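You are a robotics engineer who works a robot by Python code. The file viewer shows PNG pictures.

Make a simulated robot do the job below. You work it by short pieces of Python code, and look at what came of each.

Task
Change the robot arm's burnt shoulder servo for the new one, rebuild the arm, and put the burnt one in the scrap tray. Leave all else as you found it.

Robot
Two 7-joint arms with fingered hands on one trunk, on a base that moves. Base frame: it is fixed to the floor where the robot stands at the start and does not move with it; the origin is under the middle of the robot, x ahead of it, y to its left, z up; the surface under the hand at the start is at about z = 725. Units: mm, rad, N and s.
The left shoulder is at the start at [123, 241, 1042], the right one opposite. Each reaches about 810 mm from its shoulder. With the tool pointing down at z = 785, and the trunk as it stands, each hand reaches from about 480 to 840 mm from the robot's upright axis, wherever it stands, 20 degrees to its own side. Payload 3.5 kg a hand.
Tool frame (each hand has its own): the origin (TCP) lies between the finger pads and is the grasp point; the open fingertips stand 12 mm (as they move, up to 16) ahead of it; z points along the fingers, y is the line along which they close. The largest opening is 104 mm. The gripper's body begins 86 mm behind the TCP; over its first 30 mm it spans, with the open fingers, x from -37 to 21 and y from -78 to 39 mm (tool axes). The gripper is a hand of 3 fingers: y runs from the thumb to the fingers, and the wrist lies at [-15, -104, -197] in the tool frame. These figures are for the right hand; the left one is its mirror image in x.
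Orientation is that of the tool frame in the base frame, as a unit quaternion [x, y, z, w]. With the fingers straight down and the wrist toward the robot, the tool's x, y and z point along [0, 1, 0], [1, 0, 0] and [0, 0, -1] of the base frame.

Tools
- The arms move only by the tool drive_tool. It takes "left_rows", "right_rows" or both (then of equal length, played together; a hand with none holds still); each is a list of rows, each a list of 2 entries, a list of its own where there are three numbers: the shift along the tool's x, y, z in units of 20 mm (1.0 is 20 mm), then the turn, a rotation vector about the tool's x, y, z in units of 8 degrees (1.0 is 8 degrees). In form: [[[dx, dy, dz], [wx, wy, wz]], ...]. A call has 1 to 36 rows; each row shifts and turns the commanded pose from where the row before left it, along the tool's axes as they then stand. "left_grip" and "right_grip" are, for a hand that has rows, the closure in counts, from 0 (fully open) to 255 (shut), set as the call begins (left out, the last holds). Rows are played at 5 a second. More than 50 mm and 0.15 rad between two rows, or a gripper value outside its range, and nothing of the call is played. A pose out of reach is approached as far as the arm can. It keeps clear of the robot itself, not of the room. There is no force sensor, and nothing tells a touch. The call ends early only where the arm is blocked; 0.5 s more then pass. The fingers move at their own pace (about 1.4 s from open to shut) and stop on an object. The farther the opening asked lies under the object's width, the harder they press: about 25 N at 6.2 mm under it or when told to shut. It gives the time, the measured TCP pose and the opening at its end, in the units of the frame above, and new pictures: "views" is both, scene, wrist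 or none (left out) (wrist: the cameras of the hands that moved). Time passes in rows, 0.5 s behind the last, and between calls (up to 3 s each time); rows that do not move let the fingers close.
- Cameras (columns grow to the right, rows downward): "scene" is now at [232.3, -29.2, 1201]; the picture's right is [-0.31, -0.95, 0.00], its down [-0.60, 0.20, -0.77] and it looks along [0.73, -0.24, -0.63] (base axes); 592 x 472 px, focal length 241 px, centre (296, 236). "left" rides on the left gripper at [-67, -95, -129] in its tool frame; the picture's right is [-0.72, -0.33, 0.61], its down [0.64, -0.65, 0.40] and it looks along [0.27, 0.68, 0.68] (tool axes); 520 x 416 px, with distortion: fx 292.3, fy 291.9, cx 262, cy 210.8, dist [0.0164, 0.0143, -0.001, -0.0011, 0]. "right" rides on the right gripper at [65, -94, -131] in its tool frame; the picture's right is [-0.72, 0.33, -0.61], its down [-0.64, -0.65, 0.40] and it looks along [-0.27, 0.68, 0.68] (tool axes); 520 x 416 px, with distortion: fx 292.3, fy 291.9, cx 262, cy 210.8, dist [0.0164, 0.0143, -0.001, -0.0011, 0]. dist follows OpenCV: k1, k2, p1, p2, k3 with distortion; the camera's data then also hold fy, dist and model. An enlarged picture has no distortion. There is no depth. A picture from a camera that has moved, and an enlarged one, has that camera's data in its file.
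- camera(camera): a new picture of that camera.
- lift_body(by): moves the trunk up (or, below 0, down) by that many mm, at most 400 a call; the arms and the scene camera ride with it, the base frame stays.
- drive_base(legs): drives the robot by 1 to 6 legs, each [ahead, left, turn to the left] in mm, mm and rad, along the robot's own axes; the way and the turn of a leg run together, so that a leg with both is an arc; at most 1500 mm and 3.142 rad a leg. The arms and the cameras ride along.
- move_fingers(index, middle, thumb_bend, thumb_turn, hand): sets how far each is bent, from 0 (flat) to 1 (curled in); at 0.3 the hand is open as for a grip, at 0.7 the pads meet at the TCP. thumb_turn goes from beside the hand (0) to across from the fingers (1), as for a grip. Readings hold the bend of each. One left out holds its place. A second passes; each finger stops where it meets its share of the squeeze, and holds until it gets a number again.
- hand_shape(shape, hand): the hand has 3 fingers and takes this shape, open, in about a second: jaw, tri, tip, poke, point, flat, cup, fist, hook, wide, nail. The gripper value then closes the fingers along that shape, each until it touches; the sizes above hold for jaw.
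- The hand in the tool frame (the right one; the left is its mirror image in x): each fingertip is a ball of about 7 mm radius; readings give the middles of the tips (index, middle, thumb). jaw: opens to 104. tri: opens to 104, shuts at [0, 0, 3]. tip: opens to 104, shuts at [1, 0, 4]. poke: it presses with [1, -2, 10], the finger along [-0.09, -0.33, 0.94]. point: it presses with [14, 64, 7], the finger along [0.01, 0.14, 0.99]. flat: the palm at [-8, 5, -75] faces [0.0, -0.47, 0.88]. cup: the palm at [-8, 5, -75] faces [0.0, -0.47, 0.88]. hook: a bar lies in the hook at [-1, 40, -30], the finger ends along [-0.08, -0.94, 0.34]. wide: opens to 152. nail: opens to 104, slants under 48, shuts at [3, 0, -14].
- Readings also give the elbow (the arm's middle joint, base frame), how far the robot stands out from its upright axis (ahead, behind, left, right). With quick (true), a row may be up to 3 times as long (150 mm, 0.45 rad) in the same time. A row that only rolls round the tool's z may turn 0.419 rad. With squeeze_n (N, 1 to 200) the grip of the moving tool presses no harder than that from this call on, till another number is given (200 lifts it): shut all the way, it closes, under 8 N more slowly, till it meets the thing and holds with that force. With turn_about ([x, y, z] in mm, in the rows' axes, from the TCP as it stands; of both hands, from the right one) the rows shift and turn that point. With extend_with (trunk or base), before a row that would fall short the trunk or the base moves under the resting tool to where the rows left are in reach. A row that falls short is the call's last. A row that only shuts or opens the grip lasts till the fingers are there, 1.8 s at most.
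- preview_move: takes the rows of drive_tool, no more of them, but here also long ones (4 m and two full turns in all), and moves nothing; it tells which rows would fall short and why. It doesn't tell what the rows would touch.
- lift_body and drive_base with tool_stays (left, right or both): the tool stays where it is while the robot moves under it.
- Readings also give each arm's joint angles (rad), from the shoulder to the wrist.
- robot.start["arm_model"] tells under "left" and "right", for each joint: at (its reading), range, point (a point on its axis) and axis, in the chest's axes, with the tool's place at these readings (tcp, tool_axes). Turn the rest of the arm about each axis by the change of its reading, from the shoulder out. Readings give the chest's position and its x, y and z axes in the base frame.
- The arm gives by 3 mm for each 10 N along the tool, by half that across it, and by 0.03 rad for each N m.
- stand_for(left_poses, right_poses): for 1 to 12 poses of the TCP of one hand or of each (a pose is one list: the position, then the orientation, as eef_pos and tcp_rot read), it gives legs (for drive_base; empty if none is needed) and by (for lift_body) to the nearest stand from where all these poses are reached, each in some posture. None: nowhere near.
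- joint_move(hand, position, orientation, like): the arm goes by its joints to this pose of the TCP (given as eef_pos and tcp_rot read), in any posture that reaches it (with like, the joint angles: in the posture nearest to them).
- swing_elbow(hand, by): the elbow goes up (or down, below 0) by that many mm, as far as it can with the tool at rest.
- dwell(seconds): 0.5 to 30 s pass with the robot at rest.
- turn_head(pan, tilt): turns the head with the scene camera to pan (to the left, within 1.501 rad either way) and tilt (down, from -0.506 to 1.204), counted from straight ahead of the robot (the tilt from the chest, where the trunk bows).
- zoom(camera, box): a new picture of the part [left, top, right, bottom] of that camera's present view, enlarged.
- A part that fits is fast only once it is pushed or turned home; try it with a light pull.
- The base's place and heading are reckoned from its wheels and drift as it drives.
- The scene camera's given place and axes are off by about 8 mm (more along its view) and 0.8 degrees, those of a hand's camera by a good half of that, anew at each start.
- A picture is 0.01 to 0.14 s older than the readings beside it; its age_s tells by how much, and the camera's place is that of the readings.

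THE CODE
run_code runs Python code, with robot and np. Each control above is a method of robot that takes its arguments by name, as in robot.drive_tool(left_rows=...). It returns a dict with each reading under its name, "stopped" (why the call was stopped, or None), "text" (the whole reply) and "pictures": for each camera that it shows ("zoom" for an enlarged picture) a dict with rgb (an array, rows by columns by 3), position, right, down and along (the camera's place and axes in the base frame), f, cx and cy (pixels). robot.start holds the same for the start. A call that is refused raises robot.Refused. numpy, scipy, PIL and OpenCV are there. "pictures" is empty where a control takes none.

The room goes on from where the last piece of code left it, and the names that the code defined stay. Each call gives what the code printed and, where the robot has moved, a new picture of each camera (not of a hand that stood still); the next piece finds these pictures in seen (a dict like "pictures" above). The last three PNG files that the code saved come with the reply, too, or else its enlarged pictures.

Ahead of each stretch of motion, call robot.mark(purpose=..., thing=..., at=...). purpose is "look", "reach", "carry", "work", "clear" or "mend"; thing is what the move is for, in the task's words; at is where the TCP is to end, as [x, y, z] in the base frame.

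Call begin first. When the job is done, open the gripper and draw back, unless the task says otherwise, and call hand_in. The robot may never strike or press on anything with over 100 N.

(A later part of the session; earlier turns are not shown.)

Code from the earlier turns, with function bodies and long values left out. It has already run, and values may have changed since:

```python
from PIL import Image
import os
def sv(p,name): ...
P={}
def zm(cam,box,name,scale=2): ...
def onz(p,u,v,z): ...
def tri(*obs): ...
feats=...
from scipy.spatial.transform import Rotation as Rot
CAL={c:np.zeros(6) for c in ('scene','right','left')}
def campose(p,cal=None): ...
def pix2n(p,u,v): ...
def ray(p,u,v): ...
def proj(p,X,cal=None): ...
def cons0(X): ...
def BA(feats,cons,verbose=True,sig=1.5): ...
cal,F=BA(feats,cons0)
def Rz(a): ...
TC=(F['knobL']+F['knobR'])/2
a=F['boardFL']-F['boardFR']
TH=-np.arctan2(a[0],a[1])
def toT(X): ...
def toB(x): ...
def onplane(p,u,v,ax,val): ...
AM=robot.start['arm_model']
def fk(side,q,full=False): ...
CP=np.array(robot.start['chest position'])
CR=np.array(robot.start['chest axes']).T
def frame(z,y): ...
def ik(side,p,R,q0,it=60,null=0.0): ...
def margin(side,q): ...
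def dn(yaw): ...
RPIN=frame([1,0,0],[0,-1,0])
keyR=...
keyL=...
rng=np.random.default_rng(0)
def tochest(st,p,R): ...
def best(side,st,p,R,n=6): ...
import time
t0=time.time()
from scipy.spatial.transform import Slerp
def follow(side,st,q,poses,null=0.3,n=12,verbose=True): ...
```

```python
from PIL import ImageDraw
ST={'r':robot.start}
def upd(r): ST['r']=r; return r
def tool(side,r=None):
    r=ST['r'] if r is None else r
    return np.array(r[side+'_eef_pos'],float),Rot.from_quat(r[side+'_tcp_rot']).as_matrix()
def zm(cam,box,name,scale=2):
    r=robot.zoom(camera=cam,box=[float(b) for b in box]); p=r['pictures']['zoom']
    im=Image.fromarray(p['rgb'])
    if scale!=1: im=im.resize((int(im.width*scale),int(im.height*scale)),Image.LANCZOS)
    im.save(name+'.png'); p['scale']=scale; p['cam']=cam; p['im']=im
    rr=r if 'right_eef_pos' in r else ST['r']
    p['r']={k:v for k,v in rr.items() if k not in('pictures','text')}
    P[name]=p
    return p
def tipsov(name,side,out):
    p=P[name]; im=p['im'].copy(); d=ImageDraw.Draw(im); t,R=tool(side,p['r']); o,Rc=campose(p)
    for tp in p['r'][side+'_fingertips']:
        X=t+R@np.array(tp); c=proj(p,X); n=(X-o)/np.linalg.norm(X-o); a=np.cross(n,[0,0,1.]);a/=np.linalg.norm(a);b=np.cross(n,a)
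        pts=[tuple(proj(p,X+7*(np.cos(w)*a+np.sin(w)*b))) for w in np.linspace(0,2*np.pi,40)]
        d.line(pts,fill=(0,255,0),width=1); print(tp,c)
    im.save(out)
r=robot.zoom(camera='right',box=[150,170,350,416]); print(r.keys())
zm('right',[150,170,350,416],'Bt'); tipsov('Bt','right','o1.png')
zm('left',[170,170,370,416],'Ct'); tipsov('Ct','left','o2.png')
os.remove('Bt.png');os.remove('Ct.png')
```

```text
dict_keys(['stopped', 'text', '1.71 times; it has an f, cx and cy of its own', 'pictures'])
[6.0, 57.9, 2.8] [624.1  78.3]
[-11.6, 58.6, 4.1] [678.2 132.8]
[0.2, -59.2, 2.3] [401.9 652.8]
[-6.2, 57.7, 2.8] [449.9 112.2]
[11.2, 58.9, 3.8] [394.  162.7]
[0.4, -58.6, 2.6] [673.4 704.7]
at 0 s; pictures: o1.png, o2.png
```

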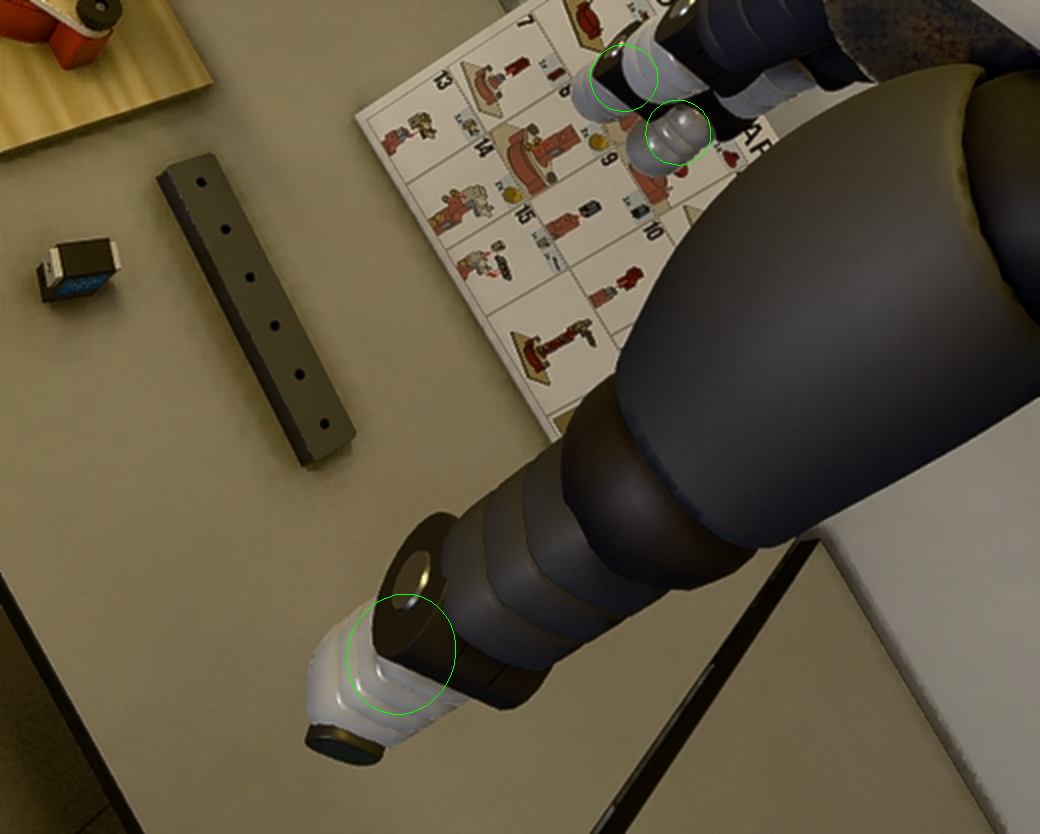

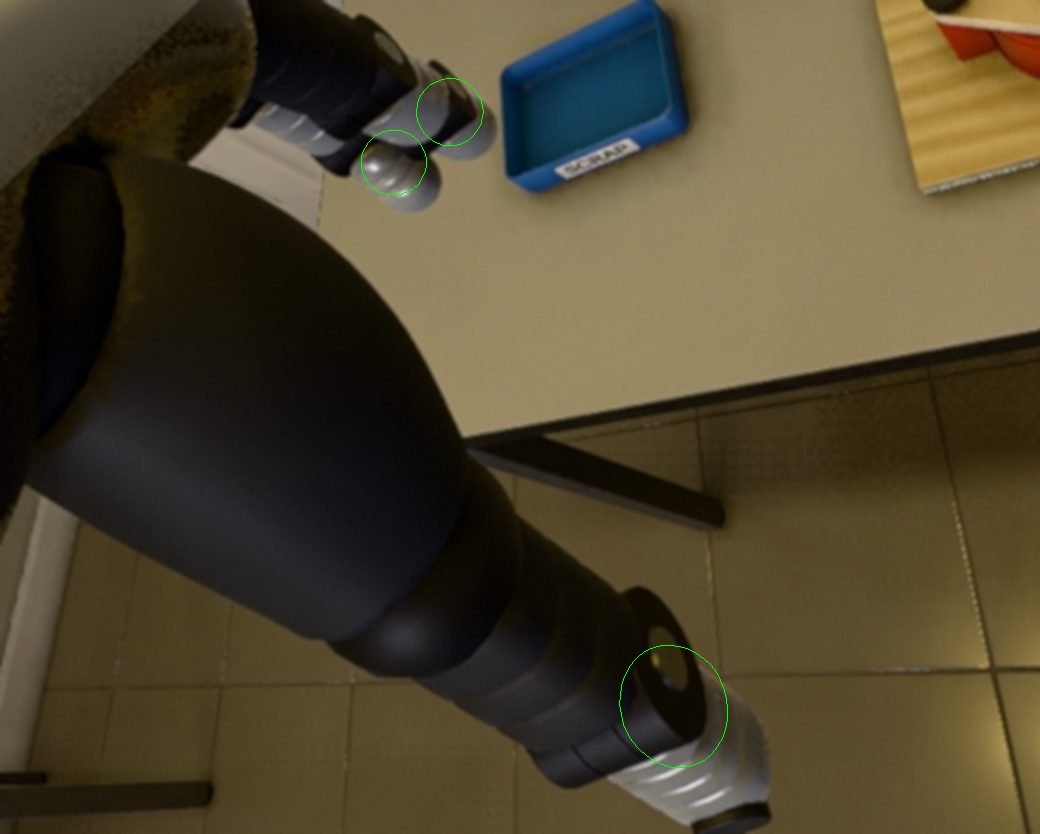

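```python
robot.mark(purpose='look',thing='floor on the way to the robot arm',at=[521,223,1212])
r=upd(robot.turn_head(pan=0.9,tilt=1.05)); print(r['text'])
```

```text
t: 1.8
left_eef_pos: [521.2, 222.7, 1212.5]
left_tcp_rot: [0.707, 0.707, 0.0, -0.001]
left_gripper_width: 103.8
left_shape: jaw
left_bend: [0.3, 0.3, 0.3, 0.97]
left_fingertips: [[-6.2, 57.7, 2.8], [11.2, 58.9, 3.8], [0.4, -58.6, 2.6]]
left_joint angles: [2.459, 0.63, -1.094, 1.456, 1.473, -2.011, 0.794]
left_elbow: [329.1, 398.9, 1197.2]
right_eef_pos: [435.7, -217.7, 1297.4]
right_tcp_rot: [0.707, 0.707, 0.0, 0.0]
right_gripper_width: 103.6
right_shape: jaw
right_bend: [0.3, 0.3, 0.3, 0.97]
right_fingertips: [[6.0, 57.9, 2.8], [-11.6, 58.6, 4.1], [0.2, -59.2, 2.3]]
right_joint angles: [2.923, 0.593, -1.438, 1.283, -1.323, 2.011, -2.375]
right_elbow: [247.0, -385.8, 1279.1]
trunk travel left (down, up): [-142.0, 612.0]
robot x, y, heading: [1.8, -2.3, -0.002]
stands out: [598.0, 240.0, 474.0, 455.0]
chest position: [102.5, -0.1, 1048.1]
chest axes: [[0.9577, 0.0, -0.2878], [0.0, 1.0, 0.0], [0.2878, 0.0, 0.9577]]
head pan, tilt: [0.901, 1.051]
at 2 s; pictures: scene
```

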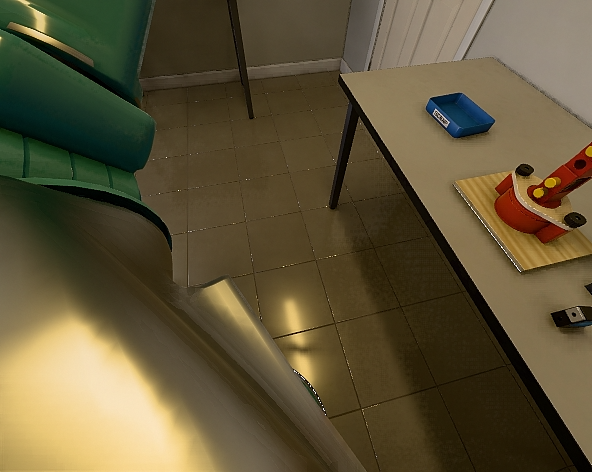

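```python
p=seen['scene'];p['cam']='scene'
print('pole',toT(onz(p,250,118,0)),'leg',toT(onz(p,333,208,0)), 'own base', onz(p,325,410,300), onz(p,292,370,300))
zm('scene',[445,145,592,275],'D0'); zm('scene',[410,80,510,160],'D1')
for s in ('right','left'):
    t,R=tool(s); r=robot.camera(camera=s); c=r['pictures'][s]; print(s,(c['position']-t)@R,(np.array([c['right'],c['down'],c['along']])@R).round(3).tolist())
print(r.keys())
```

```text
pole [-499.4 1622.1    0. ] leg [-126.7  618.6    0. ] own base [217.4 -57.7 300. ] [204.   83.4 300. ]
right [  64.4  -91.2 -131.9] [[-0.719, 0.325, -0.615], [-0.641, -0.653, 0.404], [-0.27, 0.684, 0.678]]
left [ -66.4  -94.3 -128.3] [[-0.72, -0.325, 0.613], [0.64, -0.654, 0.404], [0.27, 0.683, 0.679]]
dict_keys(['stopped', 'text', 'taken', 'pictures'])
at 2 s; pictures: D0.png, D1.png
```

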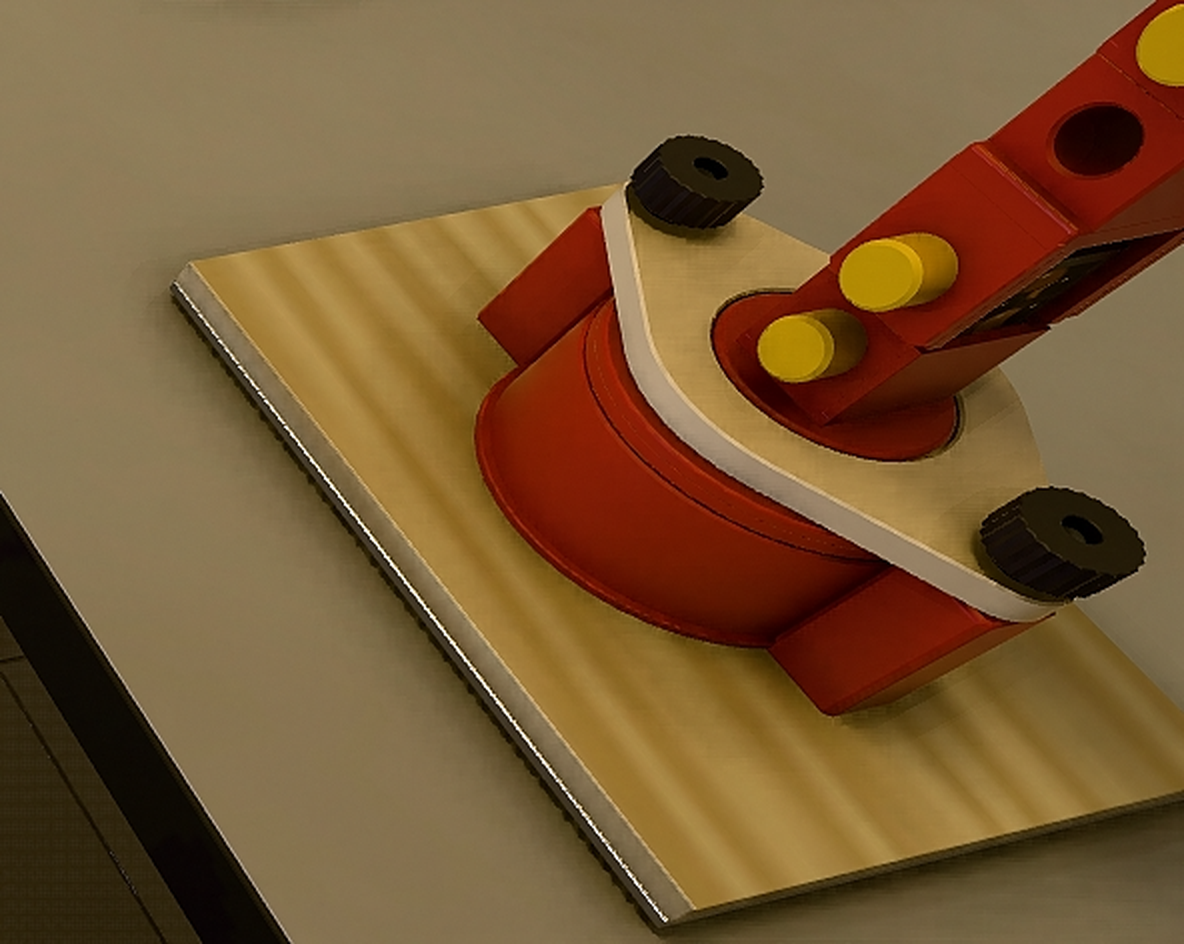

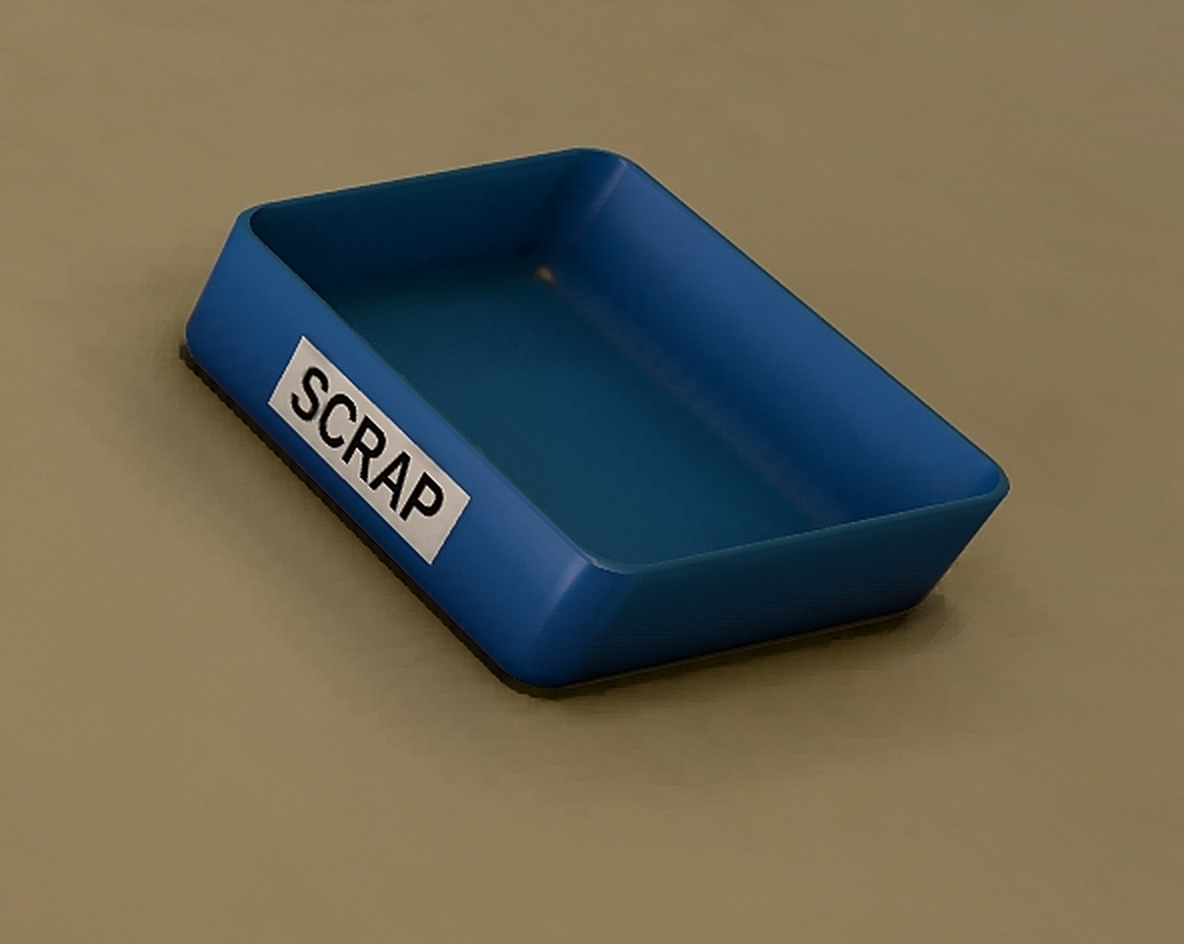

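```python
for k,o in dict(boardFL=('D0',192,262),boardFR=('D0',694,910),knobL=('D0',711,167),knobR=('D0',1079,528),pin1=('D0',793,349),pin2=('D0',876,275),labTL=('D1',303,336),labTR=('D1',471,497),labBR=('D1',432,564),labBL=('D1',269,404)).items(): feats[k].append(o)
cal,F=BA(feats,cons0); CAL.update(cal)
TC=(F['knobL']+F['knobR'])/2; TC[2]=0
a=F['boardFL']-F['boardFR']; TH=-np.arctan2(a[0],a[1]); print(TC,np.degrees(TH))
st=(-615,90,-6)
pc,Rc=tochest(st,[-135,0,890],RPIN)
q1,e=ik('right',pc,Rc,[0.41,-0.15,-1.05,1.77,-1.49,-1.46,2.75],null=0.3); print(q1.round(2).tolist(),e)
q0=np.array(ST['r']['right_joint angles'])
for t in np.linspace(0,1,11):
    p,R,pts,_=fk('right',q0+(q1-q0)*t,True); print(round(t,1),CR@p+CP,'wrist',CR@pts[5]+CP,'elbow',CR@pts[3]+CP)
print(CR@pc+CP,Rot.from_matrix(CR@Rc).as_quat().round(4).tolist())
```

```text
scene [ 1.4 -5.2  8.2] [1.25, 0.3, -0.6]
right [-2.7  4.2  2.3] [-0.06, -0.07, -0.43]
left [-5.1 -4.5  3.4] [0.18, 0.26, -0.4]
boardFL [756.  148.2 740.1] [0.7, 0.1, 1.8, 0.2]
boardFR [656.4 -67.2 740.1] [0.5, 2.5, 2.6]
boardBR [ 818.1 -142.   740. ] [1.2, 1.6, 0.3]
knobL [814.8  62.8 811.6] [0.9, 1.0, 0.7, 0.6]
knobR [759.9 -56.2 811.6] [0.6, 1.4, 1.3, 1.5]
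pin1 [759.1  16.6 814.1] [0.9, 0.4, 0.2, 0.9]
pin2 [755.1  18.3 842.8] [0.4, 0.7, 1.7, 1.7]
pin3 [759.4  16.7 912.9] [0.9, 0.5, 1.3]
pin4 [754.9  18.5 942.9] [1.0, 1.4, 1.6]
pin5 [765.4  29.8 998.4] [2.3, 0.6, 2.3]
pin6 [ 760.9   31.2 1027.9] [0.9, 0.6, 0.8]
pegF [ 762.3  -19.1 1071. ] [1.7, 1.0, 1.1]
pegB [ 786.2  -30.  1070.8] [2.4, 1.4, 1.3]
labTL [955.9 352.  750.6] [0.9, 1.3, 1.7, 0.5]
labTR [931.  286.9 750.6] [0.8, 1.3, 0.9, 0.7]
labBR [930.5 286.8 733.1] [1.8, 0.8, 0.5, 1.3]
labBL [956.2 352.3 732.3] [0.3, 0.8, 1.4, 1.3]
h1 [ 739.  -184.2  746. ] [0.2, 0.3]
h2 [ 720.4 -219.4  746. ] [0.1, 0.2]
h3 [ 701.9 -254.7  746. ] [0.4, 0.5]
h4 [ 683.2 -289.9  746. ] [0.7, 0.9]
h5 [ 664.6 -325.1  746.1] [0.8, 1.1]
h6 [ 645.9 -360.4  746. ] [0.2, 0.3]
svHole [ 612.6 -146.3  767.2] [0.3, 0.4]
svFRb [ 608.4 -158.5  725.6] [0.4, 0.5]
svFLb [ 623.9 -140.3  725.7] [0.2, 0.2]
svBRt [ 631.3 -178.5  777.9] [0.3, 0.4]
svBLt [ 647.3 -161.5  776.8] [0.5, 0.6]
cons [ 0.3  0.  -0.  -0.1  0.1  0.  -0.  -0.1  0.1 -0.   0.3  0.1 -0.3  0.2
  0.3 -0.2]
[787.3   3.3   0. ] -24.819455648013186
[0.33, -0.16, -1.03, 1.98, -1.62, -1.55, 2.57] 0.049571591795548056
0.0 [ 436.  -217.7 1297.9] wrist [ 331.6 -232.4 1495.3] elbow [ 248.3 -385.6 1276.3]
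0.1 [ 527.8 -104.7 1243.1] wrist [ 420.8 -181.6 1423.9] elbow [ 310.3 -365.3 1244. ]
0.2 [ 575.8    6.6 1187.5] wrist [ 483.7 -134.7 1334.4] elbow [ 362.4 -344.4 1194.2]
0.3 [ 586.7   99.1 1144.2] wrist [ 517.2  -92.3 1236.8] elbow [ 399.6 -323.  1130.4]
0.4 [ 577.6  160.3 1116.3] wrist [ 522.4  -55.1 1140.8] elbow [ 418.2 -301.1 1057.4]
0.5 [ 564.4  187.6 1096.9] wrist [ 503.4  -23.6 1054.8] elbow [ 415.9 -279.   981.1]
0.6 [ 554.3  185.9 1077.2] wrist [466.6   2.  984.7] elbow [ 392.6 -256.7  907.7]
0.7 [ 547.9  160.8 1051.9] wrist [419.4  21.5 933. ] elbow [ 349.9 -234.4  843.2]
0.8 [ 542.6  113.4 1016.7] wrist [368.9  34.9 899.5] elbow [ 291.4 -212.1  793. ]
0.9 [529.2  44.2 963.8] wrist [321.1  42.2 881.5] elbow [ 221.9 -190.1  760.9]
1.0 [486.8 -39.3 890. ] wrist [279.6  43.8 874.8] elbow [ 147.2 -168.4  749.2]
[486.8 -39.3 890. ] [0.7061, 0.037, 0.7061, -0.037]
at 2 s; pictures: none, as the robot has not moved
```

```python
def show(r,sides=('right','left')):
    print('t',r['t'],'stopped',r['stopped'],'base',r['robot x, y, heading'],'chest',r['chest position'])
    for s in sides:
        t,R=tool(s,r); RT=Rz(TH).T@R
        print(s,'T',toT(t),'z',RT[:,2].round(3).tolist(),'y',RT[:,1].round(3).tolist(),'w',r[s+'_gripper_width'],'tips',r[s+'_fingertips'],'\n   q',r[s+'_joint angles'],'elbow',toT(r[s+'_elbow']))
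pos=CR@pc+CP; quat=Rot.from_matrix(CR@Rc).as_quat()
robot.mark(purpose='reach',thing='upper shoulder pin',at=[float(x) for x in pos])
try:
    r=upd(robot.joint_move(hand='right',position=[float(x) for x in pos],orientation=[float(x) for x in quat],like=[float(x) for x in q1])); print(r['text'])
except robot.Refused as e: print('refused',e)
```

```text
refused it found no way there; nothing moved
at 2 s; pictures: scene
```

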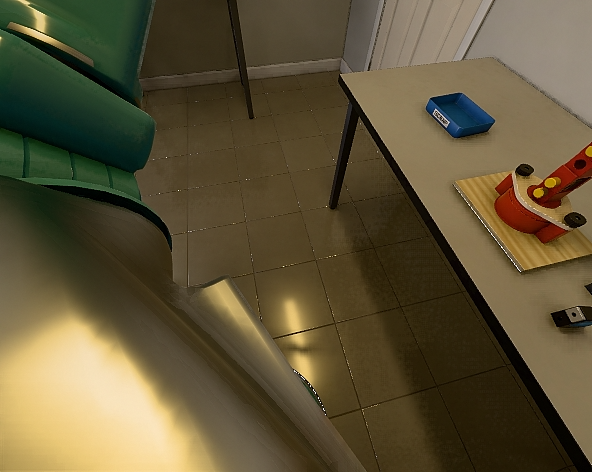

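```python
def rows_from(p0,R0,poses):
    rows=[]
    for p,R in poses:
        d=R0.T@(np.array(p,float)-p0)/20; w=Rot.from_matrix(R0.T@R).as_rotvec()/np.radians(8)
        rows.append([[float(x) for x in d],[float(x) for x in w]]); p0=np.array(p,float);R0=R
    return rows
def pv(side,poses):
    p0,R0=tool(side)
    try:
        r=robot.preview_move(**{side+'_rows':rows_from(p0,R0,poses)}); return r
    except robot.Refused as e: return {'text':'refused '+str(e)}
Rg=CR@Rc
r=pv('right',[(pos,Rg)]); print(r['text'], r.keys())
def rob(st,p,R):
    pc,Rc=tochest(st,p,R); return CR@pc+CP,CR@Rc
for k in keyR:
    p,R=rob(st,*keyR[k]); print(k,p,robot.stand_for(right_poses=[[*map(float,p),*map(float,Rot.from_matrix(R).as_quat())]])['text'])
```

```text
right hand would fall short: row 1 (row 1: joint 4 at its end (1 is at the shoulder); short by 244.0 mm and 1.1 rad; another posture of the arm reaches the last pose; with extend_with the robot looks for a place from which the rows are in reach)
right fingertips at the last pose, as now bent (base frame): [[497.0, -97.0, 896.0], [499.0, -98.0, 879.0], [484.0, 19.0, 890.0]] dict_keys(['stopped', 'text', 'right hand would fall short', 'right fingertips at the last pose, as now bent (base frame)', 'pictures'])
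pin2 [585.2 -29.  845. ] legs: []
by: 0.0
pin1back [536.5 -34.1 816. ] legs: [[-75.0, 75.0, 0.0]]
by: 0.0
rack [ 677.9 -250.5  757. ] legs: []
by: 0.0
rackup [ 673.7 -210.7  830. ] legs: []
by: 0.0
sock [621.  -25.2 843. ] legs: [[75.0, 0.0, 0.0]]
by: 0.0
sockup [621.  -25.2 910. ] legs: [[75.0, 0.0, 0.0]]
by: 0.0
new [ 566.9 -247.1  768. ] legs: []
by: 0.0
at 2 s; pictures: scene
```

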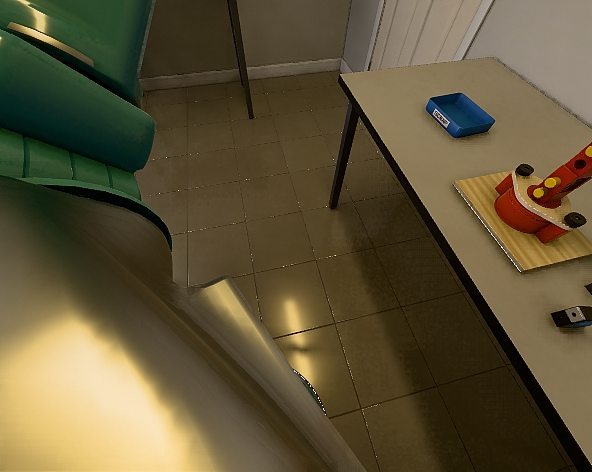

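```python
def P7(p,R): return [*map(float,p),*map(float,Rot.from_matrix(R).as_quat())]
def ok(side,st,p,R):
    r=robot.stand_for(**{side+'_poses':[P7(*rob(st,p,R))]}); 
    return r.get('legs'),r.get('by')
tests={'pin2':('right',[-36,0,845],RPIN),'p1back':('right',[-70,0,816],RPIN),'sock90':('right',[0,0,843],dn(90)),'sock0':('right',[0,0,843],dn(0)),'sock-90':('right',[0,0,843],dn(-90)),'rack':('right',[33,-230,757],dn(0)),'Lgrasp':('left',[0,0,908],RPIN),'Laway':('left',[30,200,950],RPIN)}
t0=time.time()
for st_ in [(-615,90,-6),(-640,160,-6),(-600,200,-15),(-560,260,-25),(-650,150,0),(-580,200,0)]:
    print(st_,{k:ok(s,st_,p,R) for k,(s,p,R) in tests.items()},time.time()-t0)
```

```text
(-615, 90, -6) {'pin2': ([], 0.0), 'p1back': ([[-75.0, 75.0, 0.0]], 0.0), 'sock90': ([[75.0, 0.0, 0.0]], 0.0), 'sock0': ([], 0.0), 'sock-90': ([[75.0, 75.0, 0.0]], 0.0), 'rack': ([], 0.0), 'Lgrasp': ([], 0.0), 'Laway': ([], 0.0)} 1.3675200939178467
(-640, 160, -6) {'pin2': ([], 0.0), 'p1back': ([], -100.0), 'sock90': ([[75.0, 0.0, 0.0]], -100.0), 'sock0': ([], 0.0), 'sock-90': ([[75.0, 75.0, 0.0]], 0.0), 'rack': ([], -100.0), 'Lgrasp': ([], 0.0), 'Laway': ([], 0.0)} 2.5257208347320557
(-600, 200, -15) {'pin2': ([], 0.0), 'p1back': ([], -100.0), 'sock90': ([[75.0, 0.0, 0.0]], -100.0), 'sock0': ([], 0.0), 'sock-90': ([[75.0, 75.0, 0.0]], 0.0), 'rack': ([], -100.0), 'Lgrasp': ([], 0.0), 'Laway': ([], 0.0)} 3.7259020805358887
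(-560, 260, -25) {'pin2': ([], 0.0), 'p1back': ([], -100.0), 'sock90': ([[150.0, 0.0, 0.0]], 0.0), 'sock0': ([], 0.0), 'sock-90': ([[75.0, 75.0, 0.0]], 0.0), 'rack': ([[75.0, 0.0, 0.0]], 0.0), 'Lgrasp': ([], 0.0), 'Laway': ([], 100.0)} 4.877019166946411
(-650, 150, 0) {'pin2': ([], 0.0), 'p1back': ([], -100.0), 'sock90': ([[75.0, 0.0, 0.0]], 0.0), 'sock0': ([], 0.0), 'sock-90': ([[75.0, 75.0, 0.0]], 0.0), 'rack': ([], -100.0), 'Lgrasp': ([], 0.0), 'Laway': ([], 0.0)} 6.2249839305877686
(-580, 200, 0) {'pin2': ([], -100.0), 'p1back': ([], 100.0), 'sock90': ([], -100.0), 'sock0': ([], 0.0), 'sock-90': ([], 0.0), 'rack': ([], 0.0), 'Lgrasp': ([], 0.0), 'Laway': ([], 0.0)} 7.351947784423828
at 2 s; pictures: scene
```

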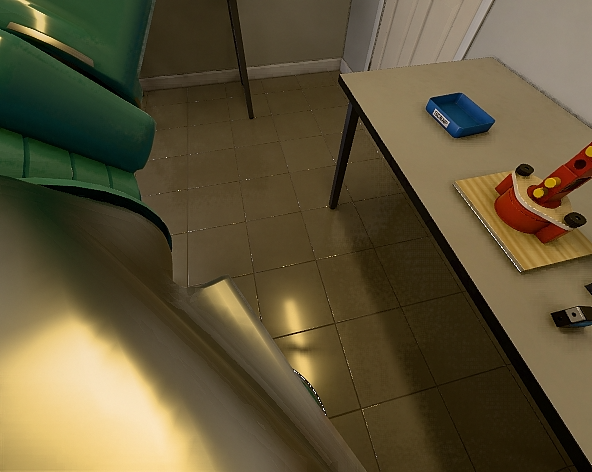

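```python
def jpath(side,qa,qb,n):
    out=[]
    for t in np.linspace(0,1,n+1)[1:]:
        p,R=fk(side,qa+(qb-qa)*t); out.append((CR@p+CP,CR@R))
    return out
st=(-600,170,-8)
for nm,qi in (('neg',[0.41,-0.15,-1.05,1.77,-1.49,-1.46,2.75]),('pos',[0.41,-0.15,-1.05,1.77,1.65,1.46,-0.39])):
    pc,Rc=tochest(st,[-70,0,860],RPIN)
    q1,e=ik('right',pc,Rc,qi,null=0.3); print(nm,q1.round(2).tolist(),e,CR@pc+CP)
    print(pv('right',jpath('right',q0,q1,20))['text'])
q=follow('right',st,q1,[('pin2',keyR['pin2']),('p1b',([-70,0,816],RPIN)),('mid',([-70,-100,850],frame([1,0,-1],[0,-1,0]))),('rack',([33,-190,757],dn(-90))),('sock',([0,0,843],dn(-90))),('new',([-77,-215,768],dn(-106)))])
```

```text
neg [0.34, -0.05, -0.79, 1.98, -1.45, -1.33, 2.65] 0.05689562889669676 [548.5 -94.6 860. ]
right hand would fall short: row 16 (row 16: the arm would meet the robot's body; short by 34.0 mm and 0.367 rad; another posture of the arm reaches the last pose; with extend_with the robot looks for a place from which the rows are in reach)
right fingertips at the last pose, as now bent (base frame): [[561.0, -152.0, 866.0], [562.0, -153.0, 849.0], [544.0, -36.0, 860.0]]
pos [0.36, -0.03, -0.82, 1.98, 1.72, 1.37, -0.48] 0.013252585977452522 [548.5 -94.6 860. ]
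every row is in reach
right fingertips at the last pose, as now bent (base frame): [[561.0, -152.0, 866.0], [562.0, -153.0, 849.0], [544.0, -36.0, 860.0]]
    right pin2 err 0.0 marg 0.37 q6min 1.36 [0.45, -0.03, -0.8, 1.83, 1.76, 1.36, -0.41] [-441.2  -64.4  748.7]
    right p1b err 0.0 marg 0.37 q6min 1.34 [0.33, -0.0, -0.82, 1.86, 1.67, 1.34, -0.32] [-479.3  -68.4  741.7]
    right mid err 0.0 marg 0.17 q6min 1.34 [0.55, -0.23, -0.36, 2.21, 2.21, 1.75, -1.63] [-402.3  -20.9  767.7]
    right rack err 0.0 marg 0.12 q6min 1.73 [1.23, -0.26, 0.21, 0.99, 2.15, 1.73, -1.9] [-252.5  -49.   891.9]
    right sock err 108.9 marg 0.00 q6min 1.76 [1.28, -0.4, -0.1, 1.07, 2.14, 2.01, -1.76] [-252.5   -0.2  913. ]
    right new err 100.4 marg 0.00 q6min 1.91 [0.99, -0.35, 0.28, 1.54, 1.93, 1.91, -2.03] [-296.3  -18.1  841.5]
at 2 s; pictures: scene
```

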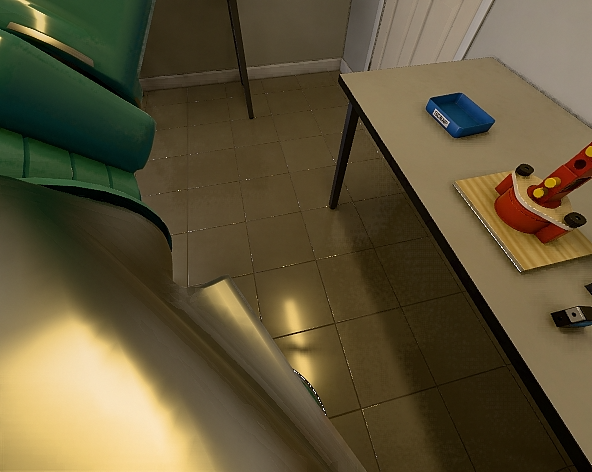

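```python
pre=jpath('right',q0,q1,16)
for st_ in [(-615,90,-6),(-640,120,-6),(-640,160,-6),(-600,170,-8),(-610,170,-15),(-600,200,-15),(-570,200,-20),(-620,130,-15),(-590,130,-20)]:
    ps=[rob(st_,[u,0,z],RPIN) for u,z in [(-36,845),(-31,816),(-50,816),(-70,816),(-90,816),(-110,816),(-130,816),(-150,816)]]
    t=pv('right',pre+ps)['text'].split('\n')[0]; print(st_,t[:130])
for st_ in [(-615,90,-6),(-640,120,-6),(-640,160,-6),(-600,170,-8),(-610,170,-15),(-620,130,-15),(-590,130,-20)]:
    out={}
    for k,(p,R) in {'sock90':([0,0,843],dn(90)),'sockup90':([0,0,890],dn(90)),'sock0':([0,0,843],dn(0)),'new':([-77,-215,768],dn(73)),'rack':([33,-230,757],dn(0))}.items():
        b=best('right',st_,p,R,n=3); pc,Rc=tochest(st_,p,R); w=pc+Rc@np.array([-15,-104,-197]); out[k]=round(float(np.linalg.norm(w-np.array(AM['right']['point'][1]))))
    print(st_,out)
```

```text
(-615, 90, -6) every row is in reach
(-640, 120, -6) every row is in reach
(-640, 160, -6) every row is in reach
(-600, 170, -8) every row is in reach
(-610, 170, -15) every row is in reach
(-600, 200, -15) every row is in reach
(-570, 200, -20) every row is in reach
(-620, 130, -15) every row is in reach
(-590, 130, -20) every row is in reach
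(-615, 90, -6) {'sock90': 537, 'sockup90': 539, 'sock0': 440, 'new': 461, 'rack': 464}
(-640, 120, -6) {'sock90': 560, 'sockup90': 562, 'sock0': 455, 'new': 494, 'rack': 494}
(-640, 160, -6) {'sock90': 559, 'sockup90': 561, 'sock0': 447, 'new': 511, 'rack': 505}
(-600, 170, -8) {'sock90': 528, 'sockup90': 530, 'sock0': 415, 'new': 487, 'rack': 478}
(-610, 170, -15) {'sock90': 570, 'sockup90': 572, 'sock0': 458, 'new': 519, 'rack': 514}
(-620, 130, -15) {'sock90': 581, 'sockup90': 582, 'sock0': 476, 'new': 513, 'rack': 514}
(-590, 130, -20) {'sock90': 574, 'sockup90': 576, 'sock0': 470, 'new': 505, 'rack': 506}
at 2 s; pictures: scene
```

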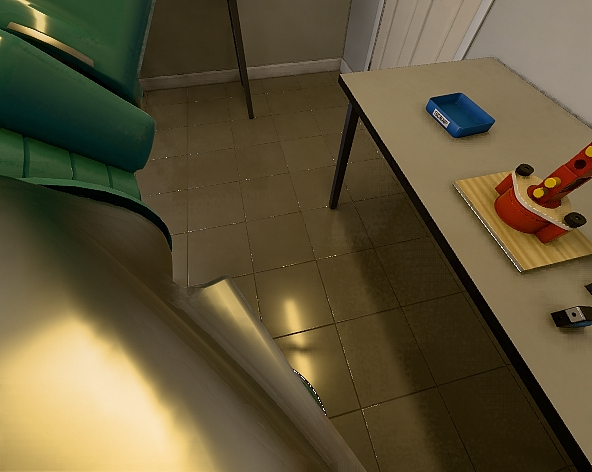

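```python
st=(-600,150,-5)
pc,Rc=tochest(st,[-135,-20,940],RPIN)
q1,e=ik('right',pc,Rc,[0.41,-0.15,-1.05,1.77,-1.49,-1.46,2.75],null=0.3); print(q1.round(2).tolist(),e)
pos=CR@pc+CP; Rg=CR@Rc; quat=Rot.from_matrix(Rg).as_quat(); print(pos)
for t in np.linspace(0,1,11):
    p,R,pts,_=fk('right',q0+(q1-q0)*t,True); p=CR@p+CP; a=tool('right')[0]; n=(pos-a)/np.linalg.norm(pos-a)
    print(round(t,1),p,'off line',round(float(np.linalg.norm(np.cross(p-a,n)))))
robot.mark(purpose='reach',thing='upper shoulder pin',at=[float(x) for x in pos])
try:
    r=upd(robot.joint_move(hand='right',position=[float(x) for x in pos],orientation=[float(x) for x in quat],like=[float(x) for x in q1])); print(r['text'])
except robot.Refused as e: print('refused',e)
```

```text
[0.26, -0.07, -0.89, 2.36, -1.53, -1.44, 2.32] 0.02426931724832213
[ 478.1 -128.8  940. ]
0.0 [ 436.  -217.7 1297.9] off line 0
0.1 [ 518.5 -103.5 1236.5] off line 120
0.2 [ 550.7    9.8 1176.5] off line 214
0.3 [ 542.1  102.7 1136.5] off line 283
0.4 [ 515.8  160.3 1122.1] off line 328
0.5 [ 494.1  178.1 1124.2] off line 343
0.6 [ 487.5  161.  1126.8] off line 327
0.7 [ 494.6  116.5 1116.8] off line 282
0.8 [ 506.7   49.8 1085.7] off line 212
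0.9 [ 509.1  -35.2 1026.6] off line 118
1.0 [ 478.1 -128.8  940. ] off line 0
t: 6.4
left_eef_pos: [521.0, 222.8, 1212.7]
left_tcp_rot: [0.707, 0.707, 0.0, -0.001]
left_gripper_width: 103.8
left_shape: jaw
left_bend: [0.3, 0.3, 0.3, 0.97]
left_fingertips: [[-6.2, 57.7, 2.8], [11.2, 58.9, 3.8], [0.4, -58.6, 2.6]]
left_joint angles: [2.457, 0.632, -1.094, 1.457, 1.473, -2.009, 0.796]
left_elbow: [326.8, 398.6, 1197.8]
right_eef_pos: [477.8, -129.3, 940.2]
right_tcp_rot: [0.707, 0.032, 0.706, -0.03]
right_gripper_width: 103.6
right_shape: jaw
right_bend: [0.3, 0.3, 0.3, 0.97]
right_fingertips: [[6.0, 57.9, 2.8], [-11.6, 58.6, 4.1], [0.2, -59.2, 2.3]]
right_joint angles: [2.494, -0.4, -2.416, 2.358, -1.801, 1.969, 1.634]
right_elbow: [353.7, -105.0, 1184.6]
trunk travel left (down, up): [-142.0, 612.0]
robot x, y, heading: [1.8, -2.3, -0.002]
stands out: [598.0, 240.0, 474.0, 310.0]
chest position: [103.8, -0.6, 1048.5]
chest axes: [[0.958, 0.0, -0.2866], [0.0, 1.0, 0.0], [0.2866, 0.0, 0.958]]
head pan, tilt: [0.901, 1.051]
at 6 s; pictures: scene, right
```

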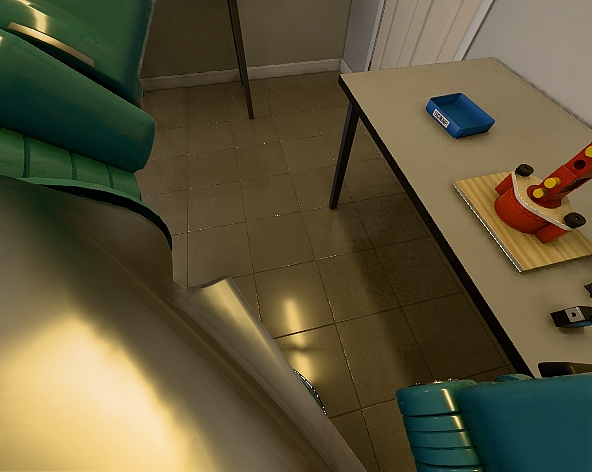

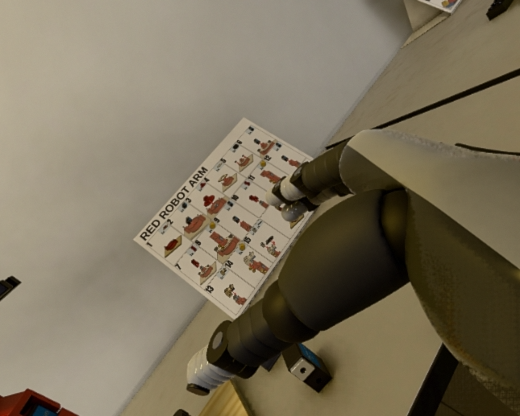

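```python
qn=np.array(ST['r']['right_joint angles'])
def chest(r=None):
    r=ST['r'] if r is None else r
    return np.array(r['chest position']),np.array(r['chest axes']).T
for tgt in ([-135,-20,940],[-110,0,880],[-90,0,900]):
    pc,Rc=tochest(st,tgt,RPIN)
    q1,e=ik('right',pc,Rc,[0.41,-0.15,-1.05,1.77,-1.49,-1.46,2.75],null=0.3); print(tgt,q1.round(2).tolist(),CR@pc+CP)
    for t in np.linspace(0,1,6):
        p,R,pts,_=fk('right',qn+(q1-qn)*t,True); print('  ',round(t,1),CR@p+CP,'el',CR@pts[3]+CP,'wr',CR@pts[5]+CP)
    print(pv('right',jpath('right',qn,q1,16))['text'][:200])
# self motion
q=qn.copy(); p0,R0=fk('right',q)
for sgn in (1,-1):
    q=qn.copy(); nprev=None
    for i in range(40):
        pp,RR,pts,axs=fk('right',q,True); J=np.r_[np.cross(axs,pp-pts).T/200,axs.T]; n=np.linalg.svd(J)[2][-1]
        if nprev is None: n=n*sgn*np.sign(n[1])
        elif n@nprev<0: n=-n
        nprev=n; q=q+0.2*n
        for _ in range(3):
            pp,RR,pts,axs=fk('right',q,True); J=np.r_[np.cross(axs,pp-pts).T/200,axs.T]
            q=q+np.linalg.pinv(J)@np.r_[(p0-pp)/200,Rot.from_matrix(R0@RR.T).as_rotvec()]
        if i%4==3: print(sgn,q.round(2).tolist(),CR@pts[3]+CP)
    break
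```

```text
[-135, -20, 940] [0.26, -0.07, -0.89, 2.36, -1.53, -1.44, 2.32] [ 478.1 -128.8  940. ]
   0.0 [ 477.3 -128.8  939. ] el [ 352.7 -105.7 1184.6] wr [271.6 -42.  924.3]
   0.2 [264.7 -32.8 717.7] el [ 396.7 -118.7 1078.4] wr [192.8  -0.7 927.2]
   0.4 [  8.9 108.9 833.9] el [ 393.7 -134.3  961.8] wr [162.2  22.7 972.3]
   0.6 [  59.7  168.3 1119.8] el [ 342.5 -152.7  854.5] wr [ 188.9   24.3 1007.4]
   0.8 [ 347.8   72.  1177.2] el [ 249.5 -174.2  775.8] wr [241.8   2.4 992.8]
   1.0 [ 478.1 -128.8  940. ] el [ 128.9 -198.5  742.4] wr [272.4 -42.  924.8]
right hand would fall short: row 1, 2, 3, 4, 5, 6, 7, 8, 9, 10, 11, 12, 13, 14, 15, 16 (row 1: the arm would meet the robot's body; short by 101.0 mm and 0.401 rad; another posture of the arm reaches 
[-110, 0, 880] [0.25, -0.04, -0.86, 2.13, -1.54, -1.41, 2.57] [ 501.2 -106.7  880. ]
   0.0 [ 477.3 -128.8  939. ] el [ 352.7 -105.7 1184.6] wr [271.6 -42.  924.3]
   0.2 [277.8 -23.1 717.8] el [ 397.3 -119.9 1078.1] wr [201.3   9.3 925.6]
   0.4 [ 38.1 137.9 821.3] el [ 394.4 -136.8  960.8] wr [179.4  42.3 966.2]
   0.6 [ 100.4  216.  1088.6] el [ 342.6 -156.8  852.8] wr [215.2  50.5 991.1]
   0.8 [ 389.9  119.1 1126.2] el [ 248.4 -179.8  773.9] wr [272.9  29.9 957.7]
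   1.0 [ 501.2 -106.7  880. ] el [ 126.6 -205.8  741.4] wr [295.5 -19.9 864.8]
right hand would fall short: row 1, 2, 3, 4, 5, 6, 7, 8, 9, 10, 11, 12, 13, 14, 15, 16 (row 1: the arm would meet the robot's body; short by 98.0 mm and 0.401 rad; another posture of the arm reaches t
[-90, 0, 900] [0.33, -0.07, -0.84, 2.12, -1.49, -1.42, 2.5] [ 521.1 -105.   900. ]
   0.0 [ 477.3 -128.8  939. ] el [ 352.7 -105.7 1184.6] wr [271.6 -42.  924.3]
   0.2 [280.  -22.2 720.5] el [ 395.8 -118.2 1082.7] wr [201.7  10.6 927.5]
   0.4 [ 40.2 139.3 824. ] el [ 395.8 -133.3  970.7] wr [179.6  44.5 971.1]
   0.6 [  98.5  216.9 1097.6] el [ 351.  -151.5  865.6] wr [ 216.7   53.  1001.6]
   0.8 [ 393.   119.4 1147.5] el [ 266.1 -172.8  784.8] wr [280.6  32.3 974.7]
   1.0 [ 521.1 -105.   900. ] el [ 152.6 -197.1  744.1] wr [315.5 -18.2 884.8]
right hand would fall short: row 1, 2, 3, 4, 5, 6, 7, 8, 9, 10, 11, 12, 13, 14, 15, 16 (row 1: the arm would meet the robot's body; short by 97.0 mm and 0.384 rad; another posture of the arm reaches t
1 [2.15, -0.07, -2.25, 2.36, -2.11, 2.44, 1.4] [ 414.1 -197.2 1108.6]
1 [1.88, 0.11, -2.09, 2.36, -2.59, 2.69, 0.96] [ 424.4 -249.2 1034. ]
1 [1.69, 0.2, -1.95, 2.36, -3.14, 2.75, 0.44] [ 416.4 -274.6  981.1]
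1 [1.49, 0.26, -1.8, 2.36, -3.69, 2.69, -0.08] [ 397.5 -291.9  928. ]
1 [1.17, 0.3, -1.55, 2.36, -4.16, 2.45, -0.51] [ 351.3 -300.9  854.1]
1 [0.74, 0.22, -1.22, 2.36, -4.46, 2.03, -0.73] [ 260.4 -278.8  775.7]
1 [0.31, -0.02, -0.92, 2.36, -4.65, 1.51, -0.82] [ 144.5 -211.6  741.6]
1 [-0.07, -0.37, -0.74, 2.36, -4.83, 0.97, -0.8] [  44.  -113.9  778.3]
1 [-0.42, -0.72, -0.68, 2.36, -5.15, 0.49, -0.6] [ -1.7 -27.7 865.6]
1 [-0.66, -0.92, -0.73, 2.36, -5.67, 0.28, -0.14] [ -3.4  10.2 927.2]
at 6 s; pictures: scene
```

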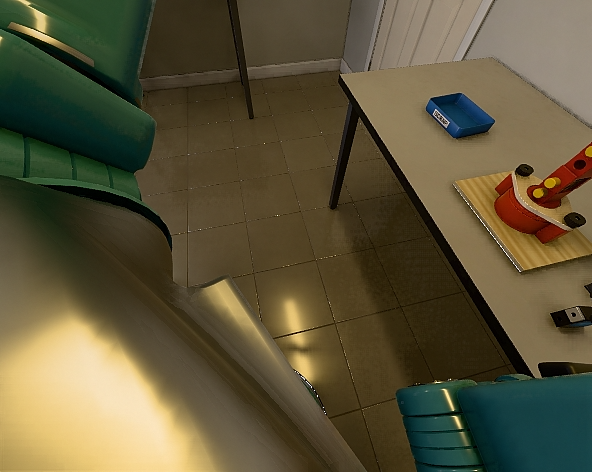

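```python
from scipy.optimize import minimize
rgR=np.array(AM['right']['range'])
pc,Rc=tochest(st,[-110,0,880],RPIN)
qpin,e=ik('right',pc,Rc,[0.41,-0.15,-1.05,1.77,-1.49,-1.46,2.75],null=0.3)
def evalpath(qa,qb,n=9):
    ps=[];pen=0
    for t in np.linspace(0,1,n):
        p,R,pts,_=fk('right',qa+(qb-qa)*t,True); p=CR@p+CP; w=CR@pts[5]+CP; el=CR@pts[3]+CP
        ps.append(p)
        if t>0:
            for X,rad in ((w,60),((w+p)/2,70),(p,70),((w+el)/2,50)):
                d=np.linalg.norm(np.maximum(np.abs(X-[60,0,850])-[130,130,350],0)); pen+=max(0,rad+25-d)**2
            pen+=max(0,p[0]-600)**2+max(0,900-p[2])**2*0.3+max(0,p[1]-50)**2
    ps=np.array(ps); a,b=ps[0],ps[-1]; L=np.linalg.norm(b-a)+1e-6; nn=(b-a)/L
    s=np.clip((ps-a)@nn,0,L); dev=np.linalg.norm(ps-a-np.outer(s,nn),axis=1).max()
    sink=min(a[2],b[2])-ps[:,2].min()
    return dev,sink,pen,ps
def cost(q):
    dev,sink,pen,ps=evalpath(qn,q)
    dev2,_,pen2,ps2=evalpath(q,qpin,5)
    ln=np.linalg.norm(np.diff(ps,axis=0),axis=1).sum()+np.linalg.norm(np.diff(ps2,axis=0),axis=1).sum()
    return max(0,dev-150)**2+max(0,sink-25)**2+pen+0.3*pen2+ln*1.0+100*(np.linalg.norm(q-qn)+np.linalg.norm(q-qpin))+3e4*max(0,q[5]+0.5)**2+max(0,ps[-1][0]-520)**2+max(0,930-ps[-1][2])**2
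res=[]
t0=time.time()
for i in range(6):
    x0=np.array([0.8,0.5,-0.8,2.1,-1.2,-0.6,1.8])+rng.normal(size=7)*0.4
    s=minimize(cost,np.clip(x0,rgR[:,0]+.15,rgR[:,1]-.15),bounds=[(a+.15,b-.15) for a,b in rgR],method='L-BFGS-B',options=dict(maxiter=40))
    d=evalpath(qn,s.x); res.append((s.fun,s.x)); print(round(s.fun),s.x.round(2).tolist(),round(d[0]),round(d[1]),round(d[2]),d[3][-1],time.time()-t0)
qm=min(res,key=lambda t:t[0])[1]
for t in np.linspace(0,1,9):
    p,R,pts,_=fk('right',qn+(qm-qn)*t,True); print('  ',round(t,2),CR@p+CP,'el',CR@pts[3]+CP,'wr',CR@pts[5]+CP,(CR@R)[:,2].round(2).tolist())
```

```text
2842 [2.82, 1.4, -1.98, 2.06, -2.71, -0.49, 2.85] 150 33 0 [ 491.1 -210.2 1293.5] 2.5852739810943604
2842 [2.82, 1.4, -1.99, 2.06, -2.71, -0.49, 2.85] 150 33 0 [ 491.2 -210.3 1293.2] 5.216436147689819
2842 [2.82, 1.41, -1.98, 2.06, -2.71, -0.49, 2.85] 150 33 0 [ 490.9 -210.9 1293.5] 7.688203573226929
2842 [2.82, 1.4, -1.99, 2.06, -2.71, -0.49, 2.85] 150 33 0 [ 491.2 -209.9 1293.5] 10.012247800827026
2938 [2.82, 2.3, -2.04, 2.36, -2.71, -0.49, 2.85] 133 33 0 [ 396.8 -400.5 1200.4] 12.176953315734863
2842 [2.82, 1.4, -1.98, 2.06, -2.71, -0.49, 2.85] 150 33 0 [ 491.1 -210.2 1293.5] 14.241663217544556
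   0.0 [ 477.3 -128.8  939. ] el [ 352.7 -105.7 1184.6] wr [271.6 -42.  924.3] [1.0, 0.09, -0.0]
   0.12 [ 509.1 -134.   911.4] el [ 364.2 -168.4 1209. ] wr [311.6 -43.1 964.3] [1.0, 0.03, -0.06]
   0.25 [ 539.2 -115.   906.1] el [ 363.2 -234.8 1225.2] wr [ 349.4  -57.  1009.5] [0.99, 0.03, -0.1]
   0.38 [568.4 -86.3 933.8] el [ 350.3 -301.6 1231.5] wr [ 381.9  -84.7 1057.5] [0.99, 0.07, -0.1]
   0.5 [591.7 -65.5 995.3] el [ 327.1 -365.5 1226.7] wr [ 406.3 -126.2 1104.9] [0.99, 0.15, -0.05]
   0.62 [ 600.2  -66.4 1080.3] el [ 295.5 -423.3 1210.3] wr [ 420.  -180.4 1148.1] [0.97, 0.23, 0.06]
   0.75 [ 586.6  -94.5 1170.8] el [ 257.8 -472.1 1182.6] wr [ 421.5 -245.  1183.1] [0.92, 0.31, 0.21]
   0.88 [ 548.6 -145.9 1247. ] el [ 216.8 -509.5 1144.4] wr [ 409.9 -316.6 1206.2] [0.84, 0.38, 0.38]
   1.0 [ 491.1 -210.2 1293.5] el [ 175.  -533.7 1097.6] wr [ 385.6 -390.9 1214.1] [0.73, 0.43, 0.53]
at 6 s; pictures: none, as the robot has not moved
```

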